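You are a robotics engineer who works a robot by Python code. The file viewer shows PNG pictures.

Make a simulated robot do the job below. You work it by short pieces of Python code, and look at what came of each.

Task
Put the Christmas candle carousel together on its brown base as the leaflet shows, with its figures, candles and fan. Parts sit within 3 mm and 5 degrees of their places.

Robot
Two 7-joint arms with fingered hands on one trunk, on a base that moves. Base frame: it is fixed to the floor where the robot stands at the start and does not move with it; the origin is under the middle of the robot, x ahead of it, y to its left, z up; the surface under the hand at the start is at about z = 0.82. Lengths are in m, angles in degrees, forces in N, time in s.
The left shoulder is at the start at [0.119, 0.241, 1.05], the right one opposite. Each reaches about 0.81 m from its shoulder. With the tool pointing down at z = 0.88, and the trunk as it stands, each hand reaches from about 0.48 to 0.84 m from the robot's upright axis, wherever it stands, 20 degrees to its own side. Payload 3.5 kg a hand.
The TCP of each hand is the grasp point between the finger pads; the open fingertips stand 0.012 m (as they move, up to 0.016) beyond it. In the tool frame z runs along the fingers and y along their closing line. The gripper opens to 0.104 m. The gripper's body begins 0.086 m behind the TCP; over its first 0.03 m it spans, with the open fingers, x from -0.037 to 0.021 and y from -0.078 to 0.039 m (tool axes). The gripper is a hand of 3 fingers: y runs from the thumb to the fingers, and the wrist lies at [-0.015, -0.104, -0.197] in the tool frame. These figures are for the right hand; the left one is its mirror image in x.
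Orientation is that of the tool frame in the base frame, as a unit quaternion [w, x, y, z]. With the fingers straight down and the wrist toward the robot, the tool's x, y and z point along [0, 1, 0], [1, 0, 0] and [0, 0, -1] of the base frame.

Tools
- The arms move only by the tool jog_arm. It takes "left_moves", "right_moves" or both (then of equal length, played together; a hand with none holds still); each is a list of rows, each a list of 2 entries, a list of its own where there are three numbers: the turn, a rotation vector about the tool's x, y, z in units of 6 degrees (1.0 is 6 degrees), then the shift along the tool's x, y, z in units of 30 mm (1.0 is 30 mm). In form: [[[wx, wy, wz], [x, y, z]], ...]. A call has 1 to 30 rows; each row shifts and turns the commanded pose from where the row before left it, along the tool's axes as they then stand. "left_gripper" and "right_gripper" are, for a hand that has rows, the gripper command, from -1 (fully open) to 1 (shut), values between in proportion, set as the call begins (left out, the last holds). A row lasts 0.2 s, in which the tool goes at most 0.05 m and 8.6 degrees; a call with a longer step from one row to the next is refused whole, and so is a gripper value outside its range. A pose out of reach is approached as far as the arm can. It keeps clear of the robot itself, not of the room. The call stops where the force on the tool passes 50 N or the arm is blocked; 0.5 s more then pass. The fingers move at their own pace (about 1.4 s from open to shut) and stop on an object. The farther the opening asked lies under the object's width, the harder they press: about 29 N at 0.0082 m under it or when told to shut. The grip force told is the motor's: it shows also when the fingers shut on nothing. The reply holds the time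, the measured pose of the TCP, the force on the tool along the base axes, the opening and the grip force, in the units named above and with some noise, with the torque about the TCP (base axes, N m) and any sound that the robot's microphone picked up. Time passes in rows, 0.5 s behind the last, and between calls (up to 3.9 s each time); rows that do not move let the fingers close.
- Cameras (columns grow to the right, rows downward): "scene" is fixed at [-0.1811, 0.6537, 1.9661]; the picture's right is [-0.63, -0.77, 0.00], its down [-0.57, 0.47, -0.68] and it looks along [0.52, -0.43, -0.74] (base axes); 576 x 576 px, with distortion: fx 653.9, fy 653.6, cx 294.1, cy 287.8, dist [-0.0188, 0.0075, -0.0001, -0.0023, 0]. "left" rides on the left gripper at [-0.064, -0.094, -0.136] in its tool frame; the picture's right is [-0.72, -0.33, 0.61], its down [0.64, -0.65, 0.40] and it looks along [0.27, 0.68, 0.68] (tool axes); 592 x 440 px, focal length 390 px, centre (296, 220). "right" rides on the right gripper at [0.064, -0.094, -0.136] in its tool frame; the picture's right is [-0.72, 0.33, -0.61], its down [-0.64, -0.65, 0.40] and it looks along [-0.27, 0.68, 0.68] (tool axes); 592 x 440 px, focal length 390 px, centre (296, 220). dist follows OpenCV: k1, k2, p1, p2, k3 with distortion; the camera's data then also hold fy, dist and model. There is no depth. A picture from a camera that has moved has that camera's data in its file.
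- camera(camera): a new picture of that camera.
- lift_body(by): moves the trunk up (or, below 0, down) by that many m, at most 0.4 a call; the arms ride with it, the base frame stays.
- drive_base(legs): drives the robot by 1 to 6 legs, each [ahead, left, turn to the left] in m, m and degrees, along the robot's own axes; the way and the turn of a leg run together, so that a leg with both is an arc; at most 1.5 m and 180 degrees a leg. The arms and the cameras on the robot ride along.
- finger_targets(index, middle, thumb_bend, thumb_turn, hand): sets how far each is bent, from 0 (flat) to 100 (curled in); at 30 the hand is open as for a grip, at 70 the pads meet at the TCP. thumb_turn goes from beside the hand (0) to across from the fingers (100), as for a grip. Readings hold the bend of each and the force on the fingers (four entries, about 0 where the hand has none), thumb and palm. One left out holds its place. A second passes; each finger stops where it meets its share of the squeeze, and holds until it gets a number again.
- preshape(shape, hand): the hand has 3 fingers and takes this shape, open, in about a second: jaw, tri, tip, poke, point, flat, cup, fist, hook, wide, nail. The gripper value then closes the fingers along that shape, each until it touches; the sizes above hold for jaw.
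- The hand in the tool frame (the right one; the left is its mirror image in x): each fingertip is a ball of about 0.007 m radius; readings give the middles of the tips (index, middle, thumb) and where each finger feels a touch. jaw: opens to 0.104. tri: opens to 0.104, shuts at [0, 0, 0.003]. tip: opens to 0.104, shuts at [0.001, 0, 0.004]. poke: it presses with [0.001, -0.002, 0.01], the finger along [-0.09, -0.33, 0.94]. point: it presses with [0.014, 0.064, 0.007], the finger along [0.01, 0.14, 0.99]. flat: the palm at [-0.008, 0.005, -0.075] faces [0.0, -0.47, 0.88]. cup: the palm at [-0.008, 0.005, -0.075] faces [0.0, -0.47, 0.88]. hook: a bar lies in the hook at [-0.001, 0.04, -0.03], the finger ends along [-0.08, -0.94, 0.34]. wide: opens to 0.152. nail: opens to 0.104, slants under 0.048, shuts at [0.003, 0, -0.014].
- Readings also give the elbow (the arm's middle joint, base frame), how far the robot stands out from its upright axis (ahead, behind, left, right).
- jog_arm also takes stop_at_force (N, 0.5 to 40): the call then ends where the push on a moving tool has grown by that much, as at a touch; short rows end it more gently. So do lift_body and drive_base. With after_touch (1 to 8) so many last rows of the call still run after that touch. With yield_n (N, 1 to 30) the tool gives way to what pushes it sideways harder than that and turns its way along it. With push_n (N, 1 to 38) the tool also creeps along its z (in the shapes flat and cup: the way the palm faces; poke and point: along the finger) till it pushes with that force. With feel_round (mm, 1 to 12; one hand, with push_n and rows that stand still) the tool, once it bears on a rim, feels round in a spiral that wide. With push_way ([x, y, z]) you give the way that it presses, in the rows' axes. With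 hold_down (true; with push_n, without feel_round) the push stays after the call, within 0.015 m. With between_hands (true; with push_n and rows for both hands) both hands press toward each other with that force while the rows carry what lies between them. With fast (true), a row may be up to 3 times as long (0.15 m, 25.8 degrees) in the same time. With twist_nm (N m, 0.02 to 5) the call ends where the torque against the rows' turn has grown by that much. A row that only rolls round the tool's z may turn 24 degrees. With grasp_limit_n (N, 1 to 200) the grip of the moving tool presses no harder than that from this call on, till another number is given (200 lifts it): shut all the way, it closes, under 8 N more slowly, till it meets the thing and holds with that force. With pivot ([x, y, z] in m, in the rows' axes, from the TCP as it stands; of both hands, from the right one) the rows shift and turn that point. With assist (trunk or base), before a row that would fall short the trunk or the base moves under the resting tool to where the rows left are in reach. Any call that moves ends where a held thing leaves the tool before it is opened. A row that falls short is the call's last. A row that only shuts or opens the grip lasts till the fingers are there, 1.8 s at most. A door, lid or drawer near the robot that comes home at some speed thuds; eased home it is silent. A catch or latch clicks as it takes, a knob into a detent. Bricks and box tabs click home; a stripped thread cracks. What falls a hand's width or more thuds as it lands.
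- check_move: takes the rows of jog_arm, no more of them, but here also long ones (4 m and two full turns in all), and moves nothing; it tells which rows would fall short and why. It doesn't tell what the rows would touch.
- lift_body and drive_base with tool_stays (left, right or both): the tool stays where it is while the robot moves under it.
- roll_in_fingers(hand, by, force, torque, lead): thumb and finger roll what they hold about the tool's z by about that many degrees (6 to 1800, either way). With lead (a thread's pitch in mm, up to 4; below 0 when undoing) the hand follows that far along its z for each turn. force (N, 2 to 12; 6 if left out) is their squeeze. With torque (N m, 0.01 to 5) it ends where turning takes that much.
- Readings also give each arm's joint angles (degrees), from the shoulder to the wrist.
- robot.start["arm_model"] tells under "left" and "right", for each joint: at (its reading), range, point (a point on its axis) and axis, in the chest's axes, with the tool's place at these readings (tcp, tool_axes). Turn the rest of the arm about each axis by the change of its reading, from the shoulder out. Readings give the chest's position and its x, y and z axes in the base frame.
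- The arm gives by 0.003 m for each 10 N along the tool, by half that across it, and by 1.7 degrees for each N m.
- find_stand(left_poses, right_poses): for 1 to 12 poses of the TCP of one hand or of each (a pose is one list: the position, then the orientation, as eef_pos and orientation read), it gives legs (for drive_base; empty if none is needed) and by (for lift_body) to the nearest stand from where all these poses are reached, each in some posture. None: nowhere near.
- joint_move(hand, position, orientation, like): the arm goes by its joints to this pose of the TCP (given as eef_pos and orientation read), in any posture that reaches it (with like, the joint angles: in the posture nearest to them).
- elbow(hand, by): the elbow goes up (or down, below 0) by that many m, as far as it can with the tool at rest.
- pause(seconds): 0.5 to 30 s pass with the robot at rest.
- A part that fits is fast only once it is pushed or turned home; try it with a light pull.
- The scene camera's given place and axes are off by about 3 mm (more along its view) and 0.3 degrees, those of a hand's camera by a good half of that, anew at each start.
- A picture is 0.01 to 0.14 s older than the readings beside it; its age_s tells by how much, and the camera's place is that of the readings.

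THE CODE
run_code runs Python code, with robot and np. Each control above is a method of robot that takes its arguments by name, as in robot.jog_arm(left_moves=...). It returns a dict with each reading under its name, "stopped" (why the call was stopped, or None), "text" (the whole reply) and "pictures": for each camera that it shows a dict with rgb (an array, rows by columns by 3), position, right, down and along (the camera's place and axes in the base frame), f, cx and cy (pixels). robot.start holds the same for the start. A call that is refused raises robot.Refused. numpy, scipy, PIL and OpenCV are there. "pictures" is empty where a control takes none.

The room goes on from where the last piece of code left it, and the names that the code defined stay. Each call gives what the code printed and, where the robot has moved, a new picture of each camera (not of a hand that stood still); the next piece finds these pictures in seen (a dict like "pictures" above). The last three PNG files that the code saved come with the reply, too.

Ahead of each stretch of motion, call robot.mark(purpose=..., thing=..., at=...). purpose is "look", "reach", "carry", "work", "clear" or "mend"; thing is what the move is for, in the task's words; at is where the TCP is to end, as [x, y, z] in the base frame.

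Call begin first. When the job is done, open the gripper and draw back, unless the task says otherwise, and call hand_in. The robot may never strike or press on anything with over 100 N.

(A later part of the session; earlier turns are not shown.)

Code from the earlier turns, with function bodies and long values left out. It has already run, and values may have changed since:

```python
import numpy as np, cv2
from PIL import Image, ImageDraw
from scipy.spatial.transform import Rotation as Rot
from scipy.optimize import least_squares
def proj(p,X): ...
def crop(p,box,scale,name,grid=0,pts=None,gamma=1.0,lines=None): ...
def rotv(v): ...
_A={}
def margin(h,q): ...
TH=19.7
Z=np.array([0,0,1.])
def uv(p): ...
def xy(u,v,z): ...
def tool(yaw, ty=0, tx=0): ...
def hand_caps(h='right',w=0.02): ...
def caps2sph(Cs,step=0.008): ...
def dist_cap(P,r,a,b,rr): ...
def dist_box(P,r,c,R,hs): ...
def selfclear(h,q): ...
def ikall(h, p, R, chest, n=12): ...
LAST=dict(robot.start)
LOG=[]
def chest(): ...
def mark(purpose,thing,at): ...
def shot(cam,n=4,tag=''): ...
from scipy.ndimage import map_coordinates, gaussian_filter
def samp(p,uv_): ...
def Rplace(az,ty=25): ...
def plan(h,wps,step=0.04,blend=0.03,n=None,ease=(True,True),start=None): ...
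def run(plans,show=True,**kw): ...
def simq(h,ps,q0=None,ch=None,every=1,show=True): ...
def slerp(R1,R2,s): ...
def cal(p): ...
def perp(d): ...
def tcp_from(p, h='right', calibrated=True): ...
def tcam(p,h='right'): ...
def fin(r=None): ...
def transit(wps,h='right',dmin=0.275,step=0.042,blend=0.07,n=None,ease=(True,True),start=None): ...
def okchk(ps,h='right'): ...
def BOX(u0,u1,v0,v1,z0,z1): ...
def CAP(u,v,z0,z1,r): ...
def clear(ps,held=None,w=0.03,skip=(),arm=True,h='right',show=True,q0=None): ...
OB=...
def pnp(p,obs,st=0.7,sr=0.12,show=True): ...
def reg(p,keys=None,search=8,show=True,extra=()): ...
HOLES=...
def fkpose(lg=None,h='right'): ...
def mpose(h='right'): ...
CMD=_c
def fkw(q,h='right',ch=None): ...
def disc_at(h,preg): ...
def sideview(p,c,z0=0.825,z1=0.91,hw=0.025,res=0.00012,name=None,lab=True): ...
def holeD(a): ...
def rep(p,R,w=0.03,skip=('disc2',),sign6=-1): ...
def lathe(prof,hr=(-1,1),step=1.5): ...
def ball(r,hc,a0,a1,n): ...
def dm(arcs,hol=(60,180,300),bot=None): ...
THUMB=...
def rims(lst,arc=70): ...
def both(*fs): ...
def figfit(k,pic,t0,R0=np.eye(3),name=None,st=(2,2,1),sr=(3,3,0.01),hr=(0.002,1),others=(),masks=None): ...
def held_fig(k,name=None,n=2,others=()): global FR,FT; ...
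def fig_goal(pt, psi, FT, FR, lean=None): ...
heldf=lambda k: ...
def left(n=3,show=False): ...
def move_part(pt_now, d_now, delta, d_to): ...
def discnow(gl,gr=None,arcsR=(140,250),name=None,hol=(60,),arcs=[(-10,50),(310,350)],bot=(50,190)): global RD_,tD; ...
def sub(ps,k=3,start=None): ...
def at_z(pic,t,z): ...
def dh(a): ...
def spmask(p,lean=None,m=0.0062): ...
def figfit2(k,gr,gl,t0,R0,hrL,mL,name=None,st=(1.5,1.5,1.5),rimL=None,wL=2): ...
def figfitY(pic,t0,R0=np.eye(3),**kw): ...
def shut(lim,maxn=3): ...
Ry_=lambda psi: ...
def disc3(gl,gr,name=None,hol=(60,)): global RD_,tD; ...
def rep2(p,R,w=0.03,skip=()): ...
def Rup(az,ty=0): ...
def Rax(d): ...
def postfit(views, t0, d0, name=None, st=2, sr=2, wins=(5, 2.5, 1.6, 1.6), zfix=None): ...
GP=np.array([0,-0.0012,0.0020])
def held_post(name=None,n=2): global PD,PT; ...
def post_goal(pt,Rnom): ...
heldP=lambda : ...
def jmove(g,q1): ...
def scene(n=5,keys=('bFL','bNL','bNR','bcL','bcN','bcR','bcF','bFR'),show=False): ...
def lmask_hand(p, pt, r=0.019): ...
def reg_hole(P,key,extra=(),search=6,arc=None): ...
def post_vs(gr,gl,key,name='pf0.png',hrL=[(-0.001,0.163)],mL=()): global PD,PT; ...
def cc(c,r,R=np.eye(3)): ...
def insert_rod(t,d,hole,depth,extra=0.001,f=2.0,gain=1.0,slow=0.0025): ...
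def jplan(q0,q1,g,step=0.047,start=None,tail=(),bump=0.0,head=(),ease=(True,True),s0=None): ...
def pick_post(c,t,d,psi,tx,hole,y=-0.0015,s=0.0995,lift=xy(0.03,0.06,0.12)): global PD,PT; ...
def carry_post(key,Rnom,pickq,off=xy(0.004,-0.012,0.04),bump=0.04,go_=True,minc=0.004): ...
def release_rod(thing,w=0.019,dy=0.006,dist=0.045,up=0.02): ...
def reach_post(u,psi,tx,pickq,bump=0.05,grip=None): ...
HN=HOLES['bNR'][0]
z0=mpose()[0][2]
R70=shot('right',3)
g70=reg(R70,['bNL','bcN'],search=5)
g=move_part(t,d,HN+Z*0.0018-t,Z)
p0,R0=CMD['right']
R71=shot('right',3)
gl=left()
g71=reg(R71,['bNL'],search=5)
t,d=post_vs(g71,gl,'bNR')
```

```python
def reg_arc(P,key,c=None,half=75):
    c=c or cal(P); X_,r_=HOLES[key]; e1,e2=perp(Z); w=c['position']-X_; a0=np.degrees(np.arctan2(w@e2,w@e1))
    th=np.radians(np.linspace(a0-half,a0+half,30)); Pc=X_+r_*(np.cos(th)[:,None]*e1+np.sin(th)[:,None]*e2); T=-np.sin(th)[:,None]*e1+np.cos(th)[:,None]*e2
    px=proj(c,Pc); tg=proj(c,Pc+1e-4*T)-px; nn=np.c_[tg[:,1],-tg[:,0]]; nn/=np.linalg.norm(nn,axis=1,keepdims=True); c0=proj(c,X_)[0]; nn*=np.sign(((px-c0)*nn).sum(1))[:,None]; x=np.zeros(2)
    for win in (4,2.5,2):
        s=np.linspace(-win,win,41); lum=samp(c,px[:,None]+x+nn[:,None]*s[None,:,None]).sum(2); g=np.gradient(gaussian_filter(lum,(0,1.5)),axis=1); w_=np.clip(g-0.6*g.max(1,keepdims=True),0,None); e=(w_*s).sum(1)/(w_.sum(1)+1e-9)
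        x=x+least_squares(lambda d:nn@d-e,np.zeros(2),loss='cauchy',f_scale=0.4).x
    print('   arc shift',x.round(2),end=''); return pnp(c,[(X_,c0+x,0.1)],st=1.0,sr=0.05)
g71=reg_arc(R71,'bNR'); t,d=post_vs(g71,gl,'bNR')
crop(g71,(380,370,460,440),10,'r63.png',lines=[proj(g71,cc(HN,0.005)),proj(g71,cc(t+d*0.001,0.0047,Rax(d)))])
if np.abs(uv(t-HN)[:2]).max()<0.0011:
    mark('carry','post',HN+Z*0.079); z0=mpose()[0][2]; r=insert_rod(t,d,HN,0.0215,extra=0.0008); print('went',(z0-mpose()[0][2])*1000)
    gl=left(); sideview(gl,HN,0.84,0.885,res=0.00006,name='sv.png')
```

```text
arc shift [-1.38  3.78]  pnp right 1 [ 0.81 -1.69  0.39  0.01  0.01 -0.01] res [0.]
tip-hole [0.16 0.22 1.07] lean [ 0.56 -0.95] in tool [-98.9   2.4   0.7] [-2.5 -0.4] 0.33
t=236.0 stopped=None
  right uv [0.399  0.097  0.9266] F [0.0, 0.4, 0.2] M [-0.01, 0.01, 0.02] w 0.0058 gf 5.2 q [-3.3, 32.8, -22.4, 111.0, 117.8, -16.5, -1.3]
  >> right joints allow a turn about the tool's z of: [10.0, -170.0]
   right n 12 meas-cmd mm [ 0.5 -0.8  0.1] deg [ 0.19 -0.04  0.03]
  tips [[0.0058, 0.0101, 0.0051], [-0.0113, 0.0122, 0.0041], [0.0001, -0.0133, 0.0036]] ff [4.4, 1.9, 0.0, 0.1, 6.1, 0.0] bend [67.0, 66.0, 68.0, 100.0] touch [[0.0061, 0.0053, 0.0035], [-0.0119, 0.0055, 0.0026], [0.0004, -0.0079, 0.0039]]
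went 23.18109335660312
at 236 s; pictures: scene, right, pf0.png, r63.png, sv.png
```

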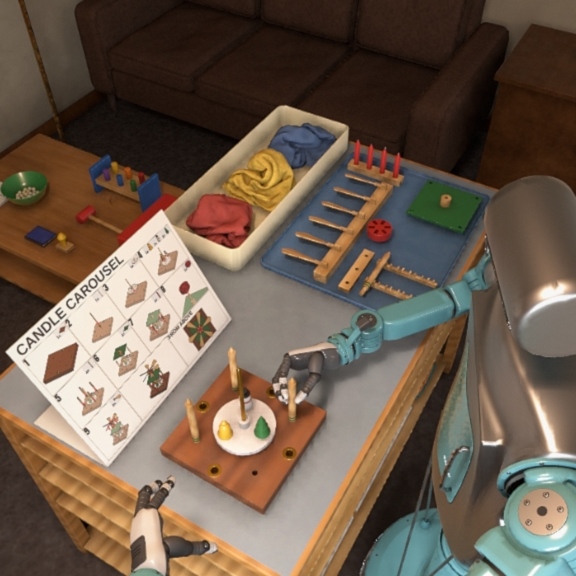

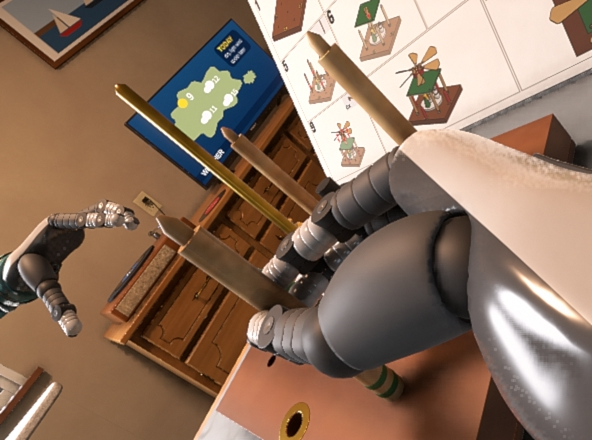

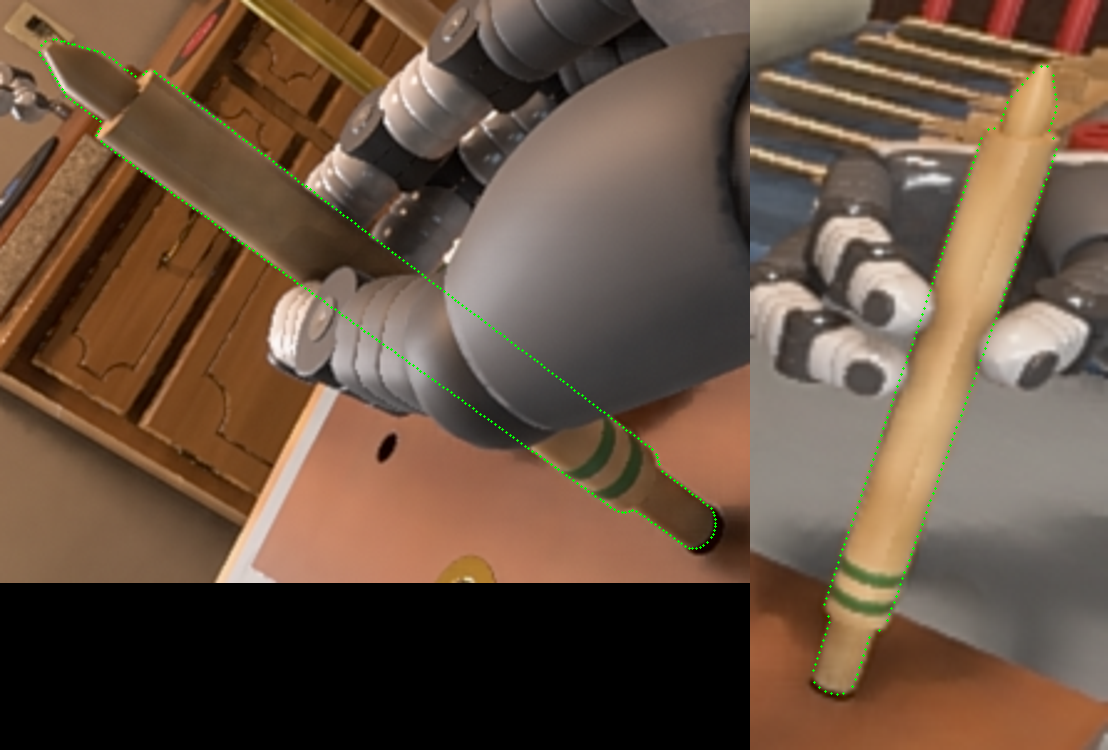

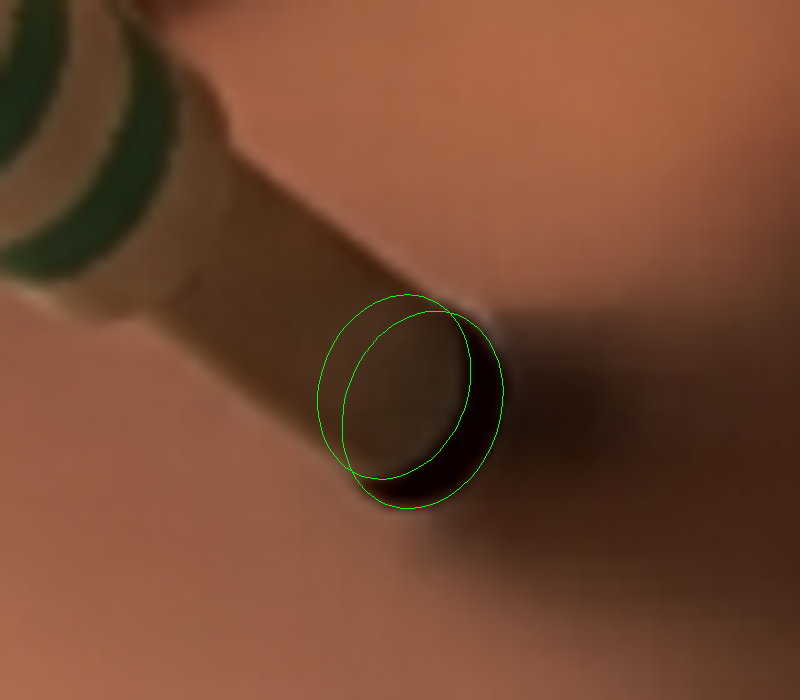

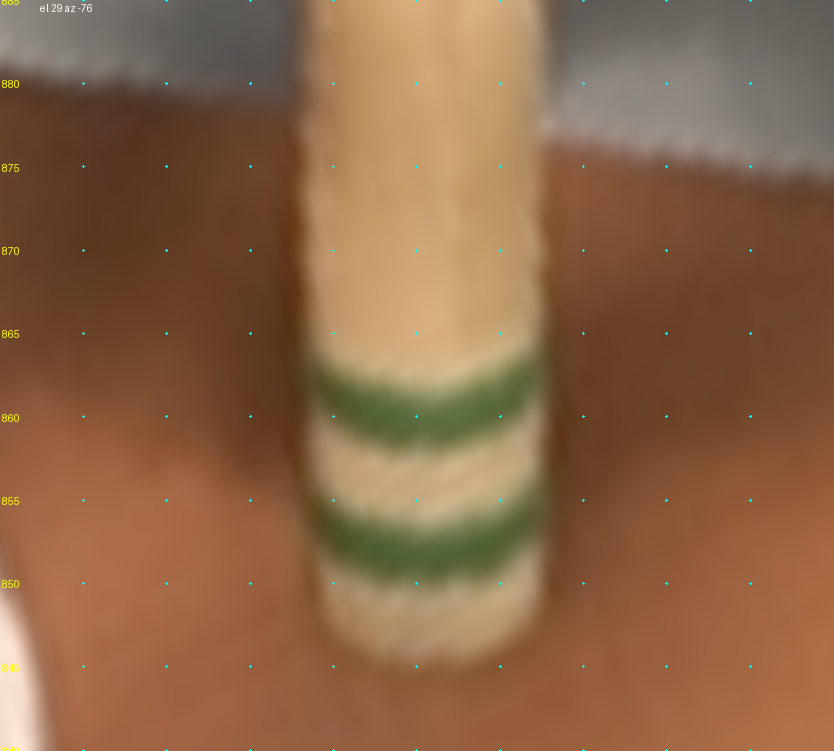

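```python
OB['pNR']=CAP(*uv(HN)[:2],0.85,0.992,0.007); HNL=HOLES['bNL'][0]
for az in (0,10,20):
    R=Rplace(az,0); p=HNL+Z*0.076-R@GP
    print(az,[(int(sw),q.round(0).astype(int).tolist(),round(float(selfclear('right',q)),2)) for sw,q in ikall('right',p,R,chest(),12) if q[1]<90 and margin('right',q).min()>10 and q[5]<0 and 40<sw<100]); clear([(p,R)],w=0.03,arm=False)
for tx in (-20,-10,0):
    R=tool(TH+1,0,tx); p=xy(0.436,-0.366,0.844)+xy(0.015,0.035,0.09)
    print(tx,[(int(sw),q.round(0).astype(int).tolist()) for sw,q in ikall('right',p,R,chest(),12) if margin('right',q).min()>8 and q[5]<0 and 25<sw<125])
```

```text
0 [(45, [34, 8, -83, 99, -61, -70, -4], 0.05), (60, [45, 9, -95, 99, -53, -80, 2], 0.06), (75, [56, 7, -106, 99, -45, -89, 10], 0.06), (90, [66, 3, -117, 99, -35, -96, 19], 0.06)]
clear: hand-table 14@0, hand-tree 33@0, hand-treeb 42@0, hand-disc2 50@0, hand-base 53@0, hand-spindle 66@0
10 [(45, [31, 15, -79, 105, -60, -56, -5], 0.06), (60, [43, 16, -92, 105, -55, -66, 2], 0.07), (75, [55, 14, -105, 105, -49, -76, 10], 0.08), (90, [66, 10, -117, 105, -42, -85, 19], 0.08)]
clear: hand-table 14@0, hand-tree 31@0, hand-treeb 41@0, hand-base 48@0, hand-disc2 49@0, hand-spindle 63@0
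20 [(45, [28, 21, -73, 108, -58, -40, -6], 0.08), (60, [41, 23, -87, 108, -57, -51, 3], 0.09), (75, [53, 22, -101, 108, -53, -61, 12], 0.09), (90, [65, 18, -115, 108, -49, -71, 20], 0.09)]
clear: hand-table 14@0, hand-base 27@0, hand-tree 30@0, hand-treeb 40@0, hand-disc2 49@0, hand-spindle 61@0
-20 []
-10 []
0 [(30, [-15, 28, 51, 133, 42, -93, 6]), (45, [-27, 36, 51, 133, 46, -83, 16]), (60, [-41, 44, 52, 133, 49, -72, 26]), (60, [139, 136, -128, 133, 49, -72, 26]), (75, [-57, 52, 58, 133, 50, -61, 36]), (75, [123, 128, -122, 133, 50, -61, 36]), (90, [102, 122, -112, 133, 49, -51, 47]), (105, [76, 118, -97, 133, 44, -40, 61]), (120, [48, 119, -79, 133, 33, -31, 80])]
at 236 s; pictures: none, as the robot has not moved
```

```python
release_rod('post',0.020,dy=0.003)
res=reach_post(0.436,0,0,lambda sw,q:q[4]>0 and q[5]<0 and q[1]<90 and 44<sw<55,bump=0.04)
```

```text
t=238.3 stopped=None
  right uv [0.4138 0.0558 0.9466] F [-1.2, 0.0, -0.2] M [-0.02, -0.01, -0.01] w 0.0196 gf 0.1 q [-6.9, 37.7, -14.6, 113.9, 121.5, -20.5, 0.7]
  >> right joints allow a turn about the tool's z of: [20.0, -170.0]
   right n 5 meas-cmd mm [1.  0.4 0.8] deg [ 0.1  -0.04 -0.03]
  tips [[0.0059, 0.0176, 0.0043], [-0.0114, 0.0164, 0.0042], [0.0006, -0.0176, 0.0035]] ff [0.1, 0.0, 0.0, 0.0, 0.0, 0.0] bend [62.0, 62.0, 63.0, 100.0] touch None
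[(45, [-27, 36, 51, 133, 47, -83, 16]), (52, [-34, 40, 52, 133, 49, -78, 21])]
16
clear: hand-posts 15@47, hand-tray 29@47, hand-pNR 31@0, hand-table 42@47, hand-blades 57@47, arm-tray 68@0
t=241.9 stopped=None
  right uv [ 0.4376 -0.3684  0.8764] F [0.5, 0.9, -0.8] M [-0.02, 0.0, 0.01] w 0.0196 gf 0.1 q [-47.7, 39.8, 49.7, 125.2, 48.8, -57.6, 18.3]
  >> right joints allow a turn about the tool's z of: [70.0, -200.0]
   right n 17 meas-cmd mm [0.6 0.1 0.8] deg [ 0.11 -0.14  0.16]
  tips [[0.0059, 0.0176, 0.0043], [-0.0114, 0.0164, 0.0042], [0.0, -0.019, 0.0036]] ff [0.0, 0.1, 0.1, 0.0, 0.0, 0.1] bend [62.0, 62.0, 63.0, 100.0] touch None
[ 0.4321 -0.2694  0.844 ] [ 0.0191 -0.9998  0.    ] at grip [ 0.434  -0.3694  0.844 ] 0.12 (np.float64(1.0215), np.float64(0.9929))
at 242 s; pictures: scene, right, pf0.png
```

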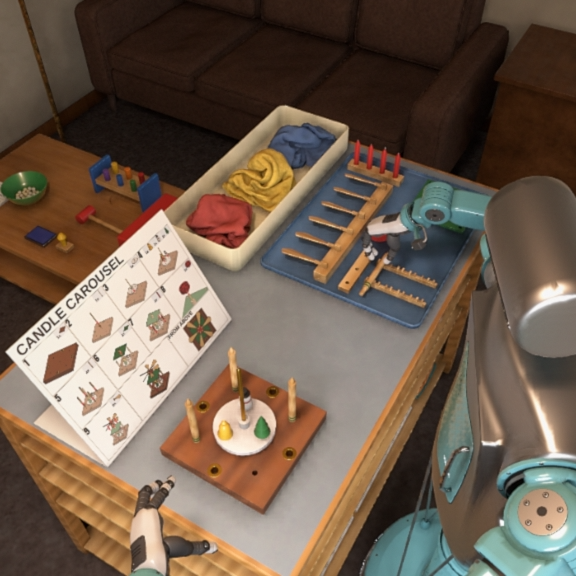

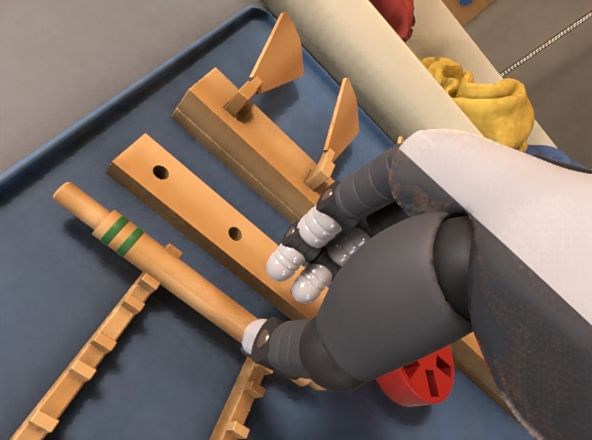

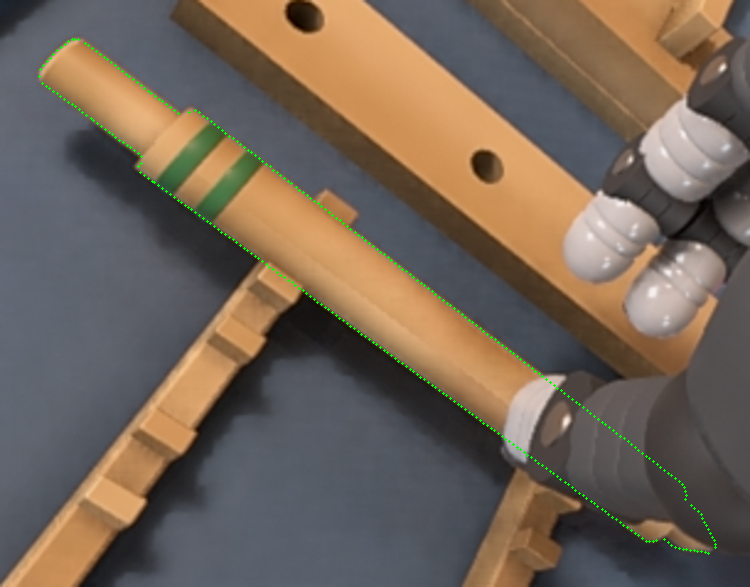

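```python
ok=pick_post(*res,0,0,HNL,y=-0.001,s=0.097,lift=xy(0.015,0.03,0.09))
OB.pop('posts',None); OB['cradle']=BOX(0.295,0.452,-0.40,-0.32,0.825,0.844)
if ok:
    carry_post('bNL',Rplace(12,0),lambda sw,q:q[4]<0 and q[5]<0 and 59<sw<70,off=xy(-0.025,-0.005,0.04),bump=xy(-0.0,0,0.04),go_=False)
```

```text
[ -1.791    1.9175 -30.8926]
t=243.7 stopped=None
  right uv [ 0.437  -0.3656  0.8473] F [0.5, -0.8, -0.4] M [0.01, 0.01, 0.01] w 0.0196 gf 0.0 q [-45.7, 38.7, 43.9, 122.1, 44.8, -54.3, 17.9]
  >> right joints allow a turn about the tool's z of: [250.0, -200.0]
   right n 7 meas-cmd mm [0.7 0.2 0.4] deg [0.01 0.43 0.2 ]
  tips [[0.0059, 0.0176, 0.0043], [-0.0114, 0.0164, 0.0042], [0.0, -0.019, 0.0036]] ff [0.1, 0.0, 0.0, 0.0, 0.0, 0.0] bend [62.0, 62.0, 63.0, 100.0] touch None
axis [-0.1583 -1.3109  1.5617] [-57.2957  -0.0527   0.0744] 0.13 (np.float64(1.014), np.float64(1.0016))
t=244.9 stopped=None
  right uv [ 0.4369 -0.3656  0.8475] F [-1.2, -1.0, 0.0] M [-0.03, 0.02, 0.04] w 0.0056 gf 4.9 q [-45.7, 38.7, 44.0, 122.1, 44.9, -54.3, 17.9]
  >> right joints allow a turn about the tool's z of: [250.0, -200.0]
   right n 2 meas-cmd mm [0.6 0.1 0.6] deg [0.05 0.29 0.11]
  tips [[0.0059, 0.0128, 0.003], [-0.0111, 0.0121, 0.0053], [-0.0004, -0.013, 0.0045]] ff [2.5, 2.9, 0.0, 0.1, 6.1, 0.1] bend [66.0, 66.0, 68.0, 100.0] touch [[0.0056, 0.0077, 0.0026], [-0.0107, 0.0066, 0.0034], [-0.0004, -0.0071, 0.0033]]
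t=246.8 stopped=None
  right uv [ 0.4524 -0.3361  0.9346] F [0.3, -0.1, -1.0] M [0.02, -0.02, -0.01] w 0.0081 gf 5.2 q [-45.1, 46.2, 54.7, 132.4, 51.1, -69.8, 27.0]
  >> right joints allow a turn about the tool's z of: [90.0, -210.0]
   right n 7 meas-cmd mm [ 0.5  0.2 -1.1] deg [0.06 0.28 0.  ]
  tips [[0.0059, 0.0128, 0.003], [-0.0112, 0.0116, 0.0045], [0.0008, -0.0126, 0.003]] ff [3.0, 2.7, 0.0, 0.0, 5.9, 0.0] bend [67.0, 66.0, 67.0, 100.0] touch [[0.0064, 0.0071, 0.0019], [-0.0105, 0.0065, 0.0029], [-0.0004, -0.0074, 0.0015]]
axis at x=0 (mm) [0.  4.6 7. ] tip [ 85.3 -40.4 -54.9] dir deg [22.5 31. ] 0.59 [0.26 0.13 0.39 1.39 1.87 0.61]
[(60, [39, 10, -93, 84, -107, -78, 33]), (67, [44, 9, -100, 84, -101, -83, 32])]
0 [ 0.453 -0.343  0.918] [-45.  47.  51. 131.  46. -69.  29.] err 0.000 self 0.142 elbow [ 0.09 -0.45  1.08]
5 [ 0.482 -0.23   0.783] [ -3.  47. -23. 119.  -9. -83.  43.] err 0.000 self 0.136 elbow [ 0.21 -0.39  1.  ]
10 [ 0.52  -0.046  0.834] [ 18.  28. -53. 107. -48. -85.  30.] err 0.000 self 0.092 elbow [ 0.24 -0.27  0.95]
15 [0.486 0.112 0.927] [ 29.  17. -72.  96. -79. -79.  29.] err 0.000 self 0.069 elbow [ 0.26 -0.2   0.94]
20 [0.377 0.216 0.996] [  37.   10.  -90.   85. -107.  -76.   33.] err 0.000 self 0.057 elbow [ 0.28 -0.15  0.95]
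22 [0.393 0.226 0.967] [  39.    7.  -91.   72. -110.  -79.   42.] err 0.000 self 0.051 elbow [ 0.28 -0.13  0.96]
0 [0.393 0.226 0.937] [  37.    4.  -92.   62. -111.  -83.   47.] err 0.000 self 0.042 elbow [ 0.27 -0.12  0.95]
clear: held-table -55@17, hand-table -52@17, arm-table -42@68, hand-pNR -26@43, hand-base -23@37, held-base -22@43
clear: hand-table -81@0, arm-table -53@0, hand-base 13@0, hand-tree 34@0, hand-treeb 37@0, arm-base 39@0
23 True
at 247 s; pictures: scene, right, pf0.png, pf1.png
```

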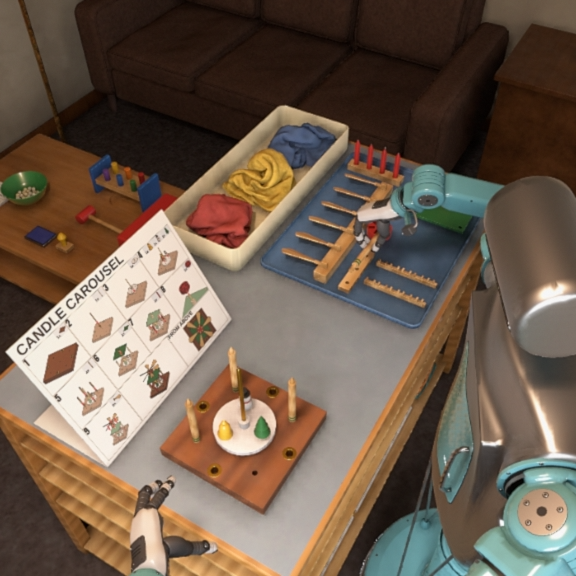

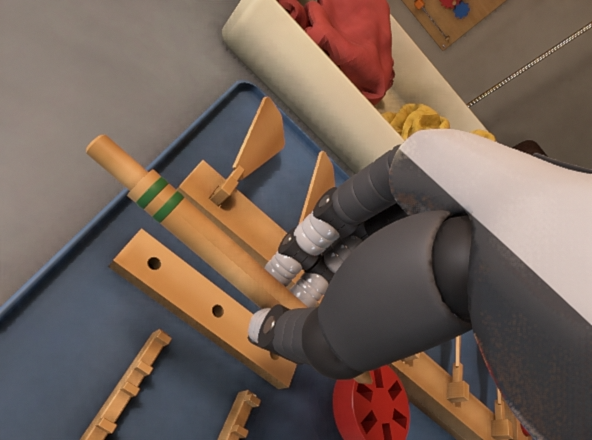

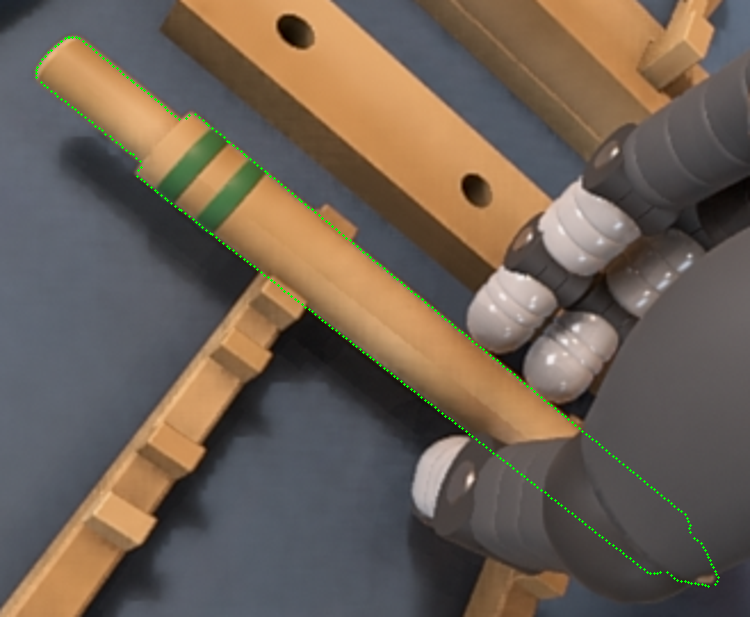

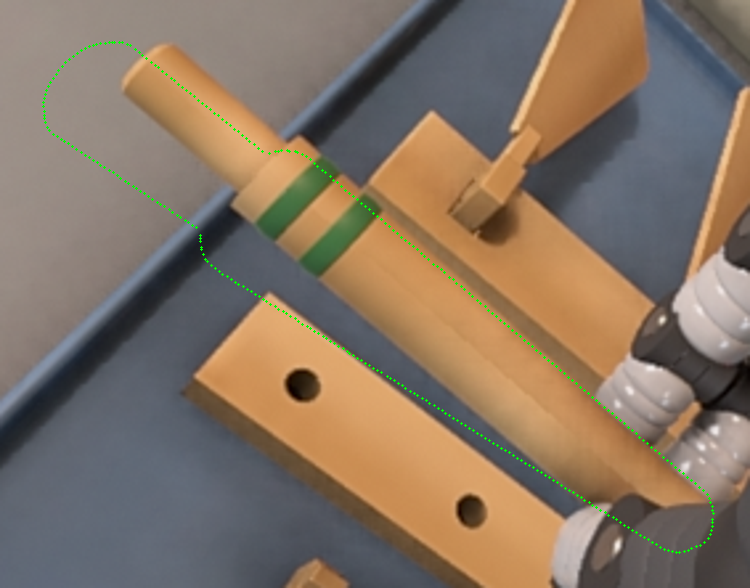

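```python
P=shot('right',3); tc=tcam(P); best_=None
for ay in (-4,-3,-2,-1,0,1,2):
    d0=np.array([-1,np.radians(ay),0.]); d0/=np.linalg.norm(d0); t0=np.array([0,-0.0005,0.002])-d0*0.097
    t,d,info=postfit([(tc|{'rgb':P['rgb'],'cam':'right'},[(-0.001,0.163)],[THUMB])],t0,d0,st=1,sr=2,wins=(4,2.5,1.6,1.6))
    print(ay,(t*1000).round(1),np.degrees(d[1:]).round(1),info['med'],info['n'])
    if best_ is None or info['med']<best_[0]: best_=(info['med'],t,d)
PT,PD=best_[1:]; held_post('pf1.png')
```

```text
-4 [96.6  1.  -3.6] [-0.9  2.6] 0.11 [271]
-3 [96.5  0.6 -4.3] [-0.5  3.2] 0.12 [274]
-2 [96.5  0.6 -4.2] [-0.5  3.1] 0.12 [273]
-1 [97.1  2.3 -1.4] [-1.7  1.1] 0.13 [274]
0 [99.7 13.2 16.7] [-7.9 -9.7] 0.26 [252]
1 [98.4  8.2 12.2] [-4.8 -6.9] 0.31 [190]
2 [95.7 -3.6  5.2] [ -7.7 -15.9] 0.53 [218]
axis at x=0 (mm) [ 0.  -0.4  0.8] tip [96.5  0.6 -4.2] dir deg [-0.6  3. ] 0.12 [0.19 0.11 0.29 0.6  1.06 0.34]
at 247 s; pictures: pf1.png
```

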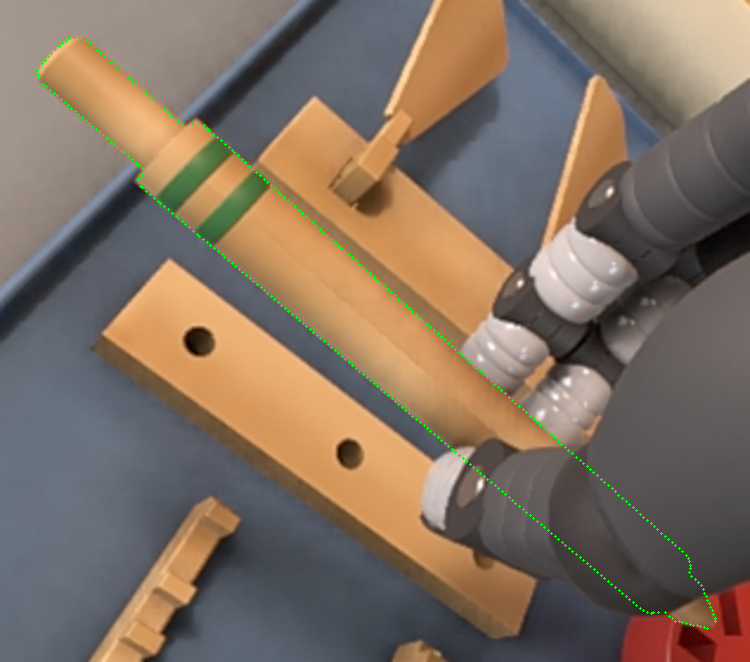

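```python
PD=np.array([-1,np.radians(-1.1),np.radians(2.0)]); PD/=np.linalg.norm(PD); PT=np.array([0.0968,0.0015,-0.0022])
p0,R0=CMD['right']; Rn=Rplace(12,0)
pre=post_goal(HNL+xy(-0.008,-0.002,0.022),Rn)
cands={}
for nm,(u1,z1,u2,z2) in dict(a=(0.43,1.02,0.34,1.02),b=(0.45,1.05,0.355,1.06),c=(0.45,1.06,0.37,1.12),d=(0.42,1.0,0.335,0.99)).items():
    wps=[(xy(u1,-0.12,z1),slerp(R0,pre[1],0.45)),(xy(u2,0.10,z2),slerp(R0,pre[1],0.85)),(pre[0]+xy(-0.015,-0.01,0.03),pre[1]),pre]
    ps=transit(wps,blend=0.05,step=0.047); qq=simq('right',ps,show=False); print(nm,len(ps),'self %.3f'%min(selfclear('right',q) for q in qq),'margin %.0f'%min(margin('right',q).min() for q in qq),qq[-1].round(0),okchk(ps),end=' '); clear(sub(ps),heldP(),w=0.012); cands[nm]=ps
```

```text
check: right hand would fall short: row 16, 17, 18 (row 16: the arm would meet the robot's body; short by 0.03 m and 7.0 degrees; another posture of the arm reaches the last pose; with assist the robot looks for a place from which the rows are in reach)
a 22 self 0.007 margin 9 [ 47.  18. -93. 113. -50. -69.  -5.] False clear: held-tree 14@42, held-disc2 15@65, hand-pNR 19@44, held-base 20@65, hand-spindle 23@41, held-pNR 25@43
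check: right hand would fall short: row 16, 17 (row 16: the arm would meet the robot's body; short by 0.022 m and 5.0 degrees; another posture of the arm reaches the last pose; with assist the robot looks for a place from which the rows are in reach)
b 21 self 0.082 margin 0 [-66. 147.  43. 136. -28. -54.  39.] False clear: hand-spindle 14@42, held-disc2 15@62, held-spindle 16@39, held-pFR 18@33, held-base 20@62, held-tree 39@42
check: right hand would fall short: row 18, 19, 20 (row 18: the arm would meet the robot's body; short by 0.006 m and 2.0 degrees; another posture of the arm reaches the last pose; with assist the robot looks for a place from which the rows are in reach)
c 22 self 0.076 margin 0 [-66. 147.  43. 136. -28. -54.  39.] False clear: held-spindle 5@41, held-disc2 15@65, held-base 20@65, held-pFR 22@34, hand-spindle 36@44, held-table 48@65
check: right hand would fall short: row 15, 16, 17, 18 (row 15: the arm would meet the robot's body; short by 0.014 m and 3.0 degrees; another posture of the arm reaches the last pose; with assist the robot looks for a place from which the rows are in reach)
d 22 self -0.006 margin 9 [ 45.  18. -90. 113. -51. -67.  -6.] False clear: hand-pNR -11@44, held-pNR 5@43, held-tree 15@41, held-disc2 15@65, held-base 20@65, held-snow 23@36
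at 247 s; pictures: scene
```

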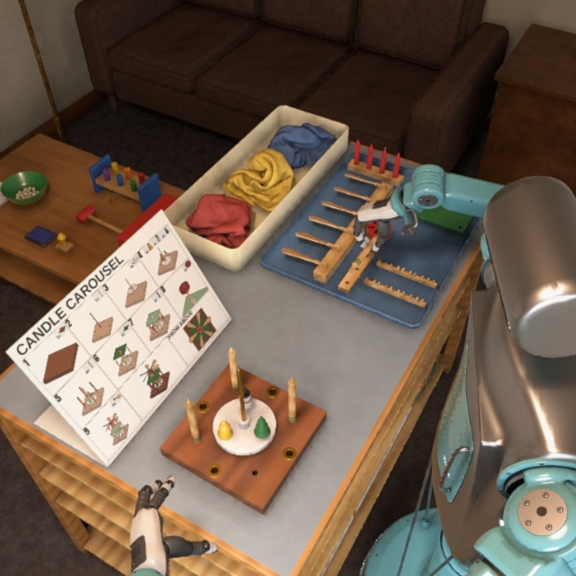

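```python
src='''
from scipy.optimize import minimize
def fkN(h,Q):
    m=_A[h]; N=len(Q); R=np.tile(np.eye(3),(N,1,1)); t=np.zeros((N,3)); P=[]
    for i in range(7):
        P.append(R@m['pt'][i]+t); Ri=Rot.from_rotvec(np.radians(Q[:,i]-m['at'][i])[:,None]*m['ax'][i]).as_matrix(); ti=m['pt'][i]-Ri@m['pt'][i]
        t=np.einsum('nij,nj->ni',R,ti)+t; R=R@Ri
    return R@m['tcp']+t,R@m['R'],np.stack(P,1)
def pathclr(Q,held,w,skip=(),h='right',ch=None,cache={}):
    cp,cR=ch or chest(); tp,tR,J=fkN(h,Q); key=(h,round(w,3))
    if key not in cache: cache[key]=caps2sph(hand_caps(h,w),0.014)
    Ph,rh=cache[key]
    if held: P2,r2=caps2sph(held,0.012); Ph=np.vstack([Ph,P2]); rh=np.r_[rh,r2]
    H=np.einsum('nij,kj->nki',tR,Ph)+tp[:,None]; s=np.linspace(0,1,6)[None,:,None]
    A=np.concatenate([(J[:,2]+(J[:,3]-J[:,2])*0.3)[:,None]*(1-s)+J[:,3][:,None]*s,J[:,3][:,None]*(1-s)+J[:,5][:,None]*s],1); ra=np.r_[[0.055]*6,[0.05]*6]
    Pc=np.concatenate([H,A],1); r=np.r_[rh,ra]; N,K=Pc.shape[:2]; Pc=Pc.reshape(-1,3); rr=np.tile(r,N)
    ds=np.minimum(dist_box(Pc,rr,np.array([-0.02,0,-0.12]),np.eye(3),np.array([0.07,0.11,0.17]))-0.05,dist_cap(Pc,rr,(0.03,-0.06,0.24),(0.03,0.06,0.24),0.085)).reshape(N,K).min(1)
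    Pw=Pc@cR.T+cp; d=np.full(N,9.)
    for n,o in OB.items():
        if n in skip: continue
        d=np.minimum(d,(dist_box(Pw,rr,*o[1:]) if o[0]=='b' else dist_cap(Pw,rr,*o[1:])).reshape(N,K).min(1))
    return d,ds,tp@cR.T+cp,cR@tR
def bez(q0,q1,x,n):
    s=np.linspace(0,1,n)[:,None]; return q0+(q1-q0)*s+3*s*(1-s)**2*x[:7]+3*s*s*(1-s)*x[7:]
def jopt(q0,q1,held=None,w=0.02,skip=(),want=0.03,x0=None,h='right',n=36,tries=3,seed=0):
    rng=_A[h]['rng']; d,ds,_,_=pathclr(np.array([q0,q1]),held,w,skip,h); s=np.linspace(0,1,n)
    wd=np.minimum(want,np.minimum(d[0]+s*0.25,d[1]+(1-s)*0.25)); ws=np.minimum(0.05,np.minimum(ds[0]+s*0.1,ds[1]+(1-s)*0.1)); m0=min(10,margin(h,q0).min(),margin(h,q1).min())
    def res(x):
        Q=bez(q0,q1,x,n); d,ds,P,R=pathclr(Q,held,w,skip,h); RR=Rot.from_matrix(R)
        mg=np.minimum(Q-rng[:,0],rng[:,1]-Q).min(1)
        return np.concatenate([np.clip(wd-d,0,None)*30,np.clip(ws-ds,0,None)*20,np.clip(m0-mg,0,None)*0.03,np.diff(P,axis=0).ravel()*3,(RR[:-1].inv()*RR[1:]).as_rotvec().ravel()*1.0,np.diff(Q,axis=0).ravel()*0.008])
    rs=np.random.default_rng(seed); bst=None
    for k in range(tries):
        xi=(np.zeros(14) if x0 is None else x0)+(rs.normal(0,25,14) if k else 0)
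        f=least_squares(res,xi,diff_step=None,x_scale=20,max_nfev=25,jac=lambda x:_jac(res,x))
        if bst is None or f.cost<bst.cost: bst=f
    Q=bez(q0,q1,bst.x,80); d,ds,P,R=pathclr(Q,held,w,skip,h); print('jopt cost %.3f clear %.0f (mid %.0f) self %.0f'%(bst.cost,d.min()*1000,d[8:-8].min()*1000,ds.min()*1000)); return Q
def _jac(f,x,e=0.3):
    f0=f(x); return np.stack([(f(x+e*np.eye(len(x))[i])-f0)/e for i in range(len(x))],1)
def qplan(Q,g,step=0.048,start=None,head=(),tail=(),ease=(True,True),h='right',blend=0.02):
    pj=[fkw(q,h) for q in Q]; st=start or CMD[h]; a0=head[-1] if head else st
    e0=a0[0]-pj[0][0]; e1=g[0]-pj[-1][0]; r0=Rot.from_matrix(a0[1]@pj[0][1].T).as_rotvec(); r1=Rot.from_matrix(g[1]@pj[-1][1].T).as_rotvec()
    W=[(p+e0*(1-s)+e1*s,rotv(r0*(1-s)+r1*s)@R) for (p,R),s in zip(pj,np.linspace(0,1,len(pj)))]
    return plan(h,list(head)+W[1:]+list(tail),step=step,blend=blend,start=st,ease=ease)
'''
open('lib14.py','w').write(src); exec(src)
import time; T0=time.time()
qn=np.array(LAST['right_joint angles']); pre=post_goal(HNL+xy(-0.008,-0.002,0.022),Rplace(15,0))
q1=[q for sw,q in ikall('right',*pre,chest(),23) if q[1]<90 and q[5]<0 and sw==67.5][0]; print(q1.round(0))
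Q=jopt(qn,q1,heldP(),0.012,tries=4); print(time.time()-T0)
ps=qplan(Q,pre); qq=simq('right',ps,every=3); print(len(ps),okchk(ps)); clear(sub(ps),heldP(),w=0.012)
```

```text
[ 51.  20. -96. 114. -49. -68.  -1.]
jopt cost 0.216 clear 15 (mid 28) self 51
14.191551923751831
0 [ 0.456 -0.323  0.924] [-44.  47.  51. 132.  49. -68.  28.] err 0.000 self 0.142 elbow [ 0.1  -0.45  1.08]
3 [ 0.487 -0.2    0.889] [-20.  65.  10. 132.  33. -66.  46.] err 0.000 self 0.165 elbow [ 0.21 -0.45  1.09]
6 [ 0.503 -0.068  0.927] [ 28.  48. -36. 134.  10. -94.  38.] err 0.000 self 0.137 elbow [ 0.3  -0.34  1.02]
9 [0.485 0.026 0.992] [  43.   31.  -59.  135.  -18. -106.   27.] err 0.000 self 0.109 elbow [ 0.34 -0.24  1.  ]
12 [0.445 0.097 1.036] [  50.   22.  -79.  133.  -40. -105.   19.] err 0.000 self 0.069 elbow [ 0.35 -0.19  1.01]
15 [0.405 0.16  1.038] [ 54.  19. -93. 127. -49. -96.  12.] err 0.000 self 0.052 elbow [ 0.36 -0.16  1.01]
18 [0.386 0.214 0.993] [  59.   18. -103.  118.  -48.  -81.    7.] err 0.000 self 0.070 elbow [ 0.37 -0.16  1.03]
20 [0.388 0.228 0.968] [  61.   18. -106.  114.  -45.  -75.    6.] err 0.000 self 0.084 elbow [ 0.37 -0.15  1.03]
21 True
clear: held-disc2 15@62, held-base 20@62, held-blades 28@11, hand-spindle 29@42, held-tree 29@39, held-pNR 32@37
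at 247 s; pictures: scene
```

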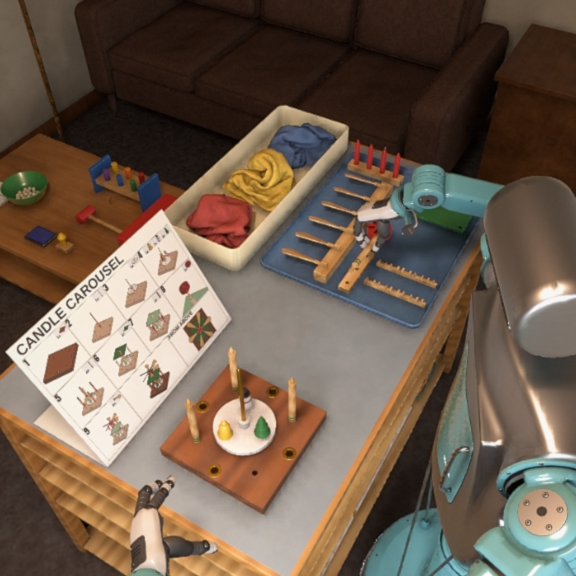

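```python
fin_=[post_goal(HNL+Z*0.003,Rplace(15,0)),post_goal(HNL-Z*0.022,Rplace(15,0))]; clear(fin_,w=0.02,q0=qq[-1])
if okchk(ps+fin_):
    r=run({'right':ps+[ps[-1]]*2}); fin()
    R72=shot('right',3); gl=left(); crop(R72,(0,0,592,440),2,'r63.png',pts=proj(cal(R72),np.array([HNL,HOLES['bcL'][0]])))
    tt,Rt=tcp_from(cal(R72)); crop(gl,(380,100,592,400),3.5,'l63.png',pts=proj(gl,np.array([tt+Rt@PT,tt+Rt@(PT+PD*0.162)])))
```

```text
clear: hand-table 9@1, hand-base 33@1, hand-tree 34@1, hand-treeb 43@1, hand-disc2 48@1, hand-bell 64@1
t=251.5 stopped=None
  right uv [0.3893 0.2279 0.9667] F [0.4, 0.3, -1.0] M [0.0, 0.0, 0.02] w 0.0085 gf 4.8 q [53.6, 19.7, -98.7, 114.0, -48.9, -69.6, 1.0]
  >> right joints allow a turn about the tool's z of: [110.0, -120.0]
   right n 23 meas-cmd mm [ 1.1 -1.  -1.5] deg [ 0.04 -0.3   0.12]
  tips [[0.0059, 0.0128, 0.003], [-0.0111, 0.0107, 0.0039], [0.0008, -0.0126, 0.003]] ff [2.9, 2.7, 0.0, 0.1, 5.7, 0.0] bend [67.0, 67.0, 67.0, 100.0] touch [[0.0063, 0.0071, 0.0029], [-0.0108, 0.0055, 0.0029], [0.0, -0.0072, 0.0026]]
at 252 s; pictures: scene, right, r63.png, l63.png
```

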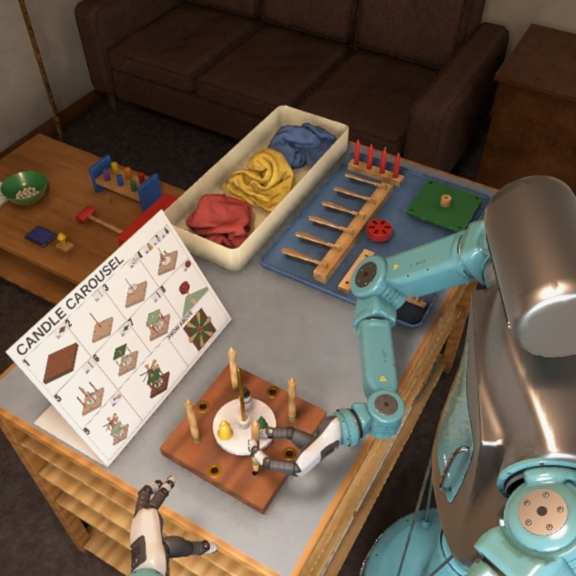

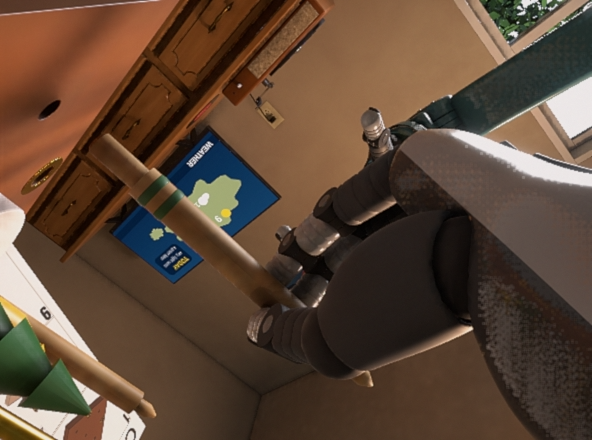

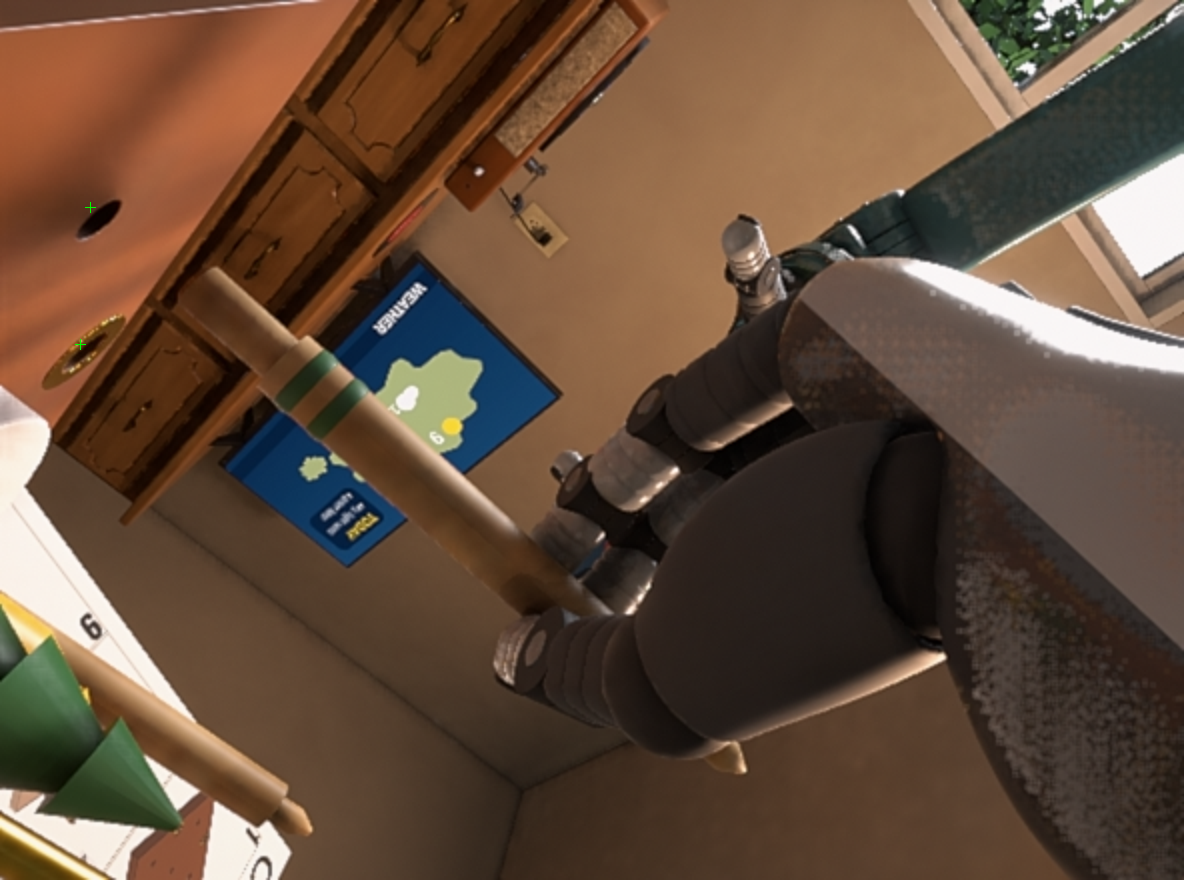

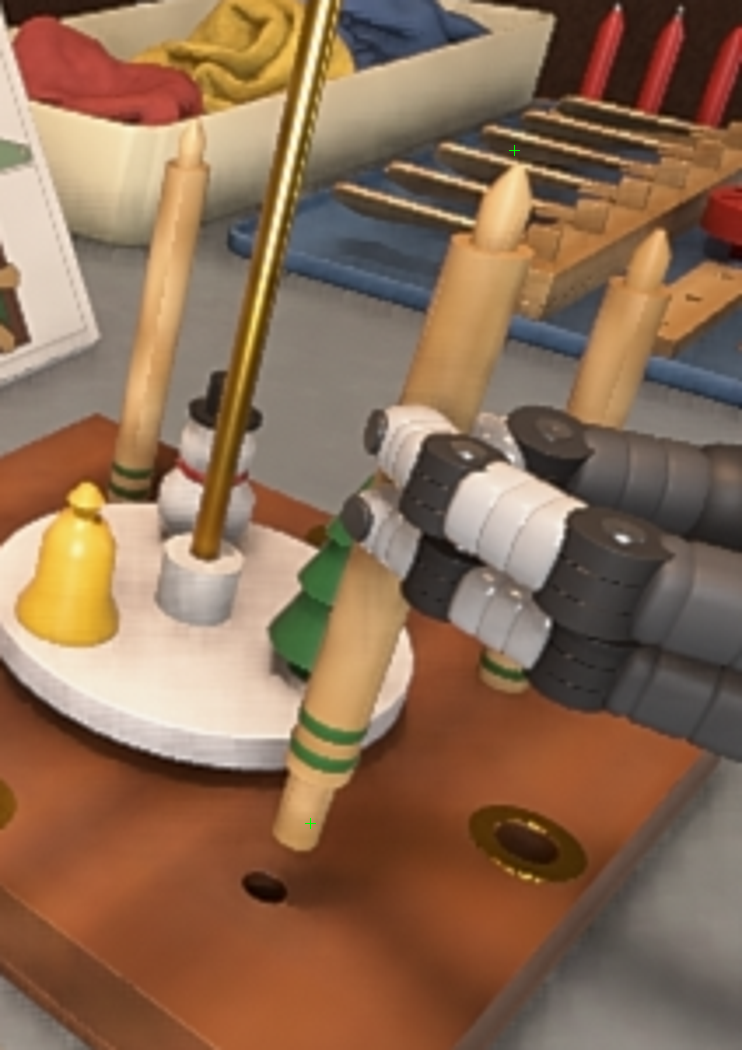

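```python
import inspect, glob
gr=reg_hole(R72,'bNL',search=9)
print()
PT=np.array([0.0968,0.0015,-0.0022]); PD=np.array([-1,-np.radians(1.1),np.radians(2.0)]); PD/=np.linalg.norm(PD)
PT0,PD0=PT.copy(),PD.copy()
t,d=post_vs(gr,gl,'bNL')
sideview(gl,HNL,0.84,0.90,name='sv.png')
Image.fromarray(np.clip(R72['rgb'],0,255).astype(np.uint8)).resize((1184,880),Image.BICUBIC).save('r72.png')
```

```text
hole px [ 49.6 109.1] 0.14 0.83  pnp right 1 [-1.07 -1.66 -1.1   0.03 -0.03  0.01] res [0.]

tip-hole [-3.43  0.21 19.06] lean [-1.04 -2.2 ] in tool [97.5  5.6  0.7] [-3.1  0.7] 0.29
at 252 s; pictures: pf0.png, sv.png, r72.png
```

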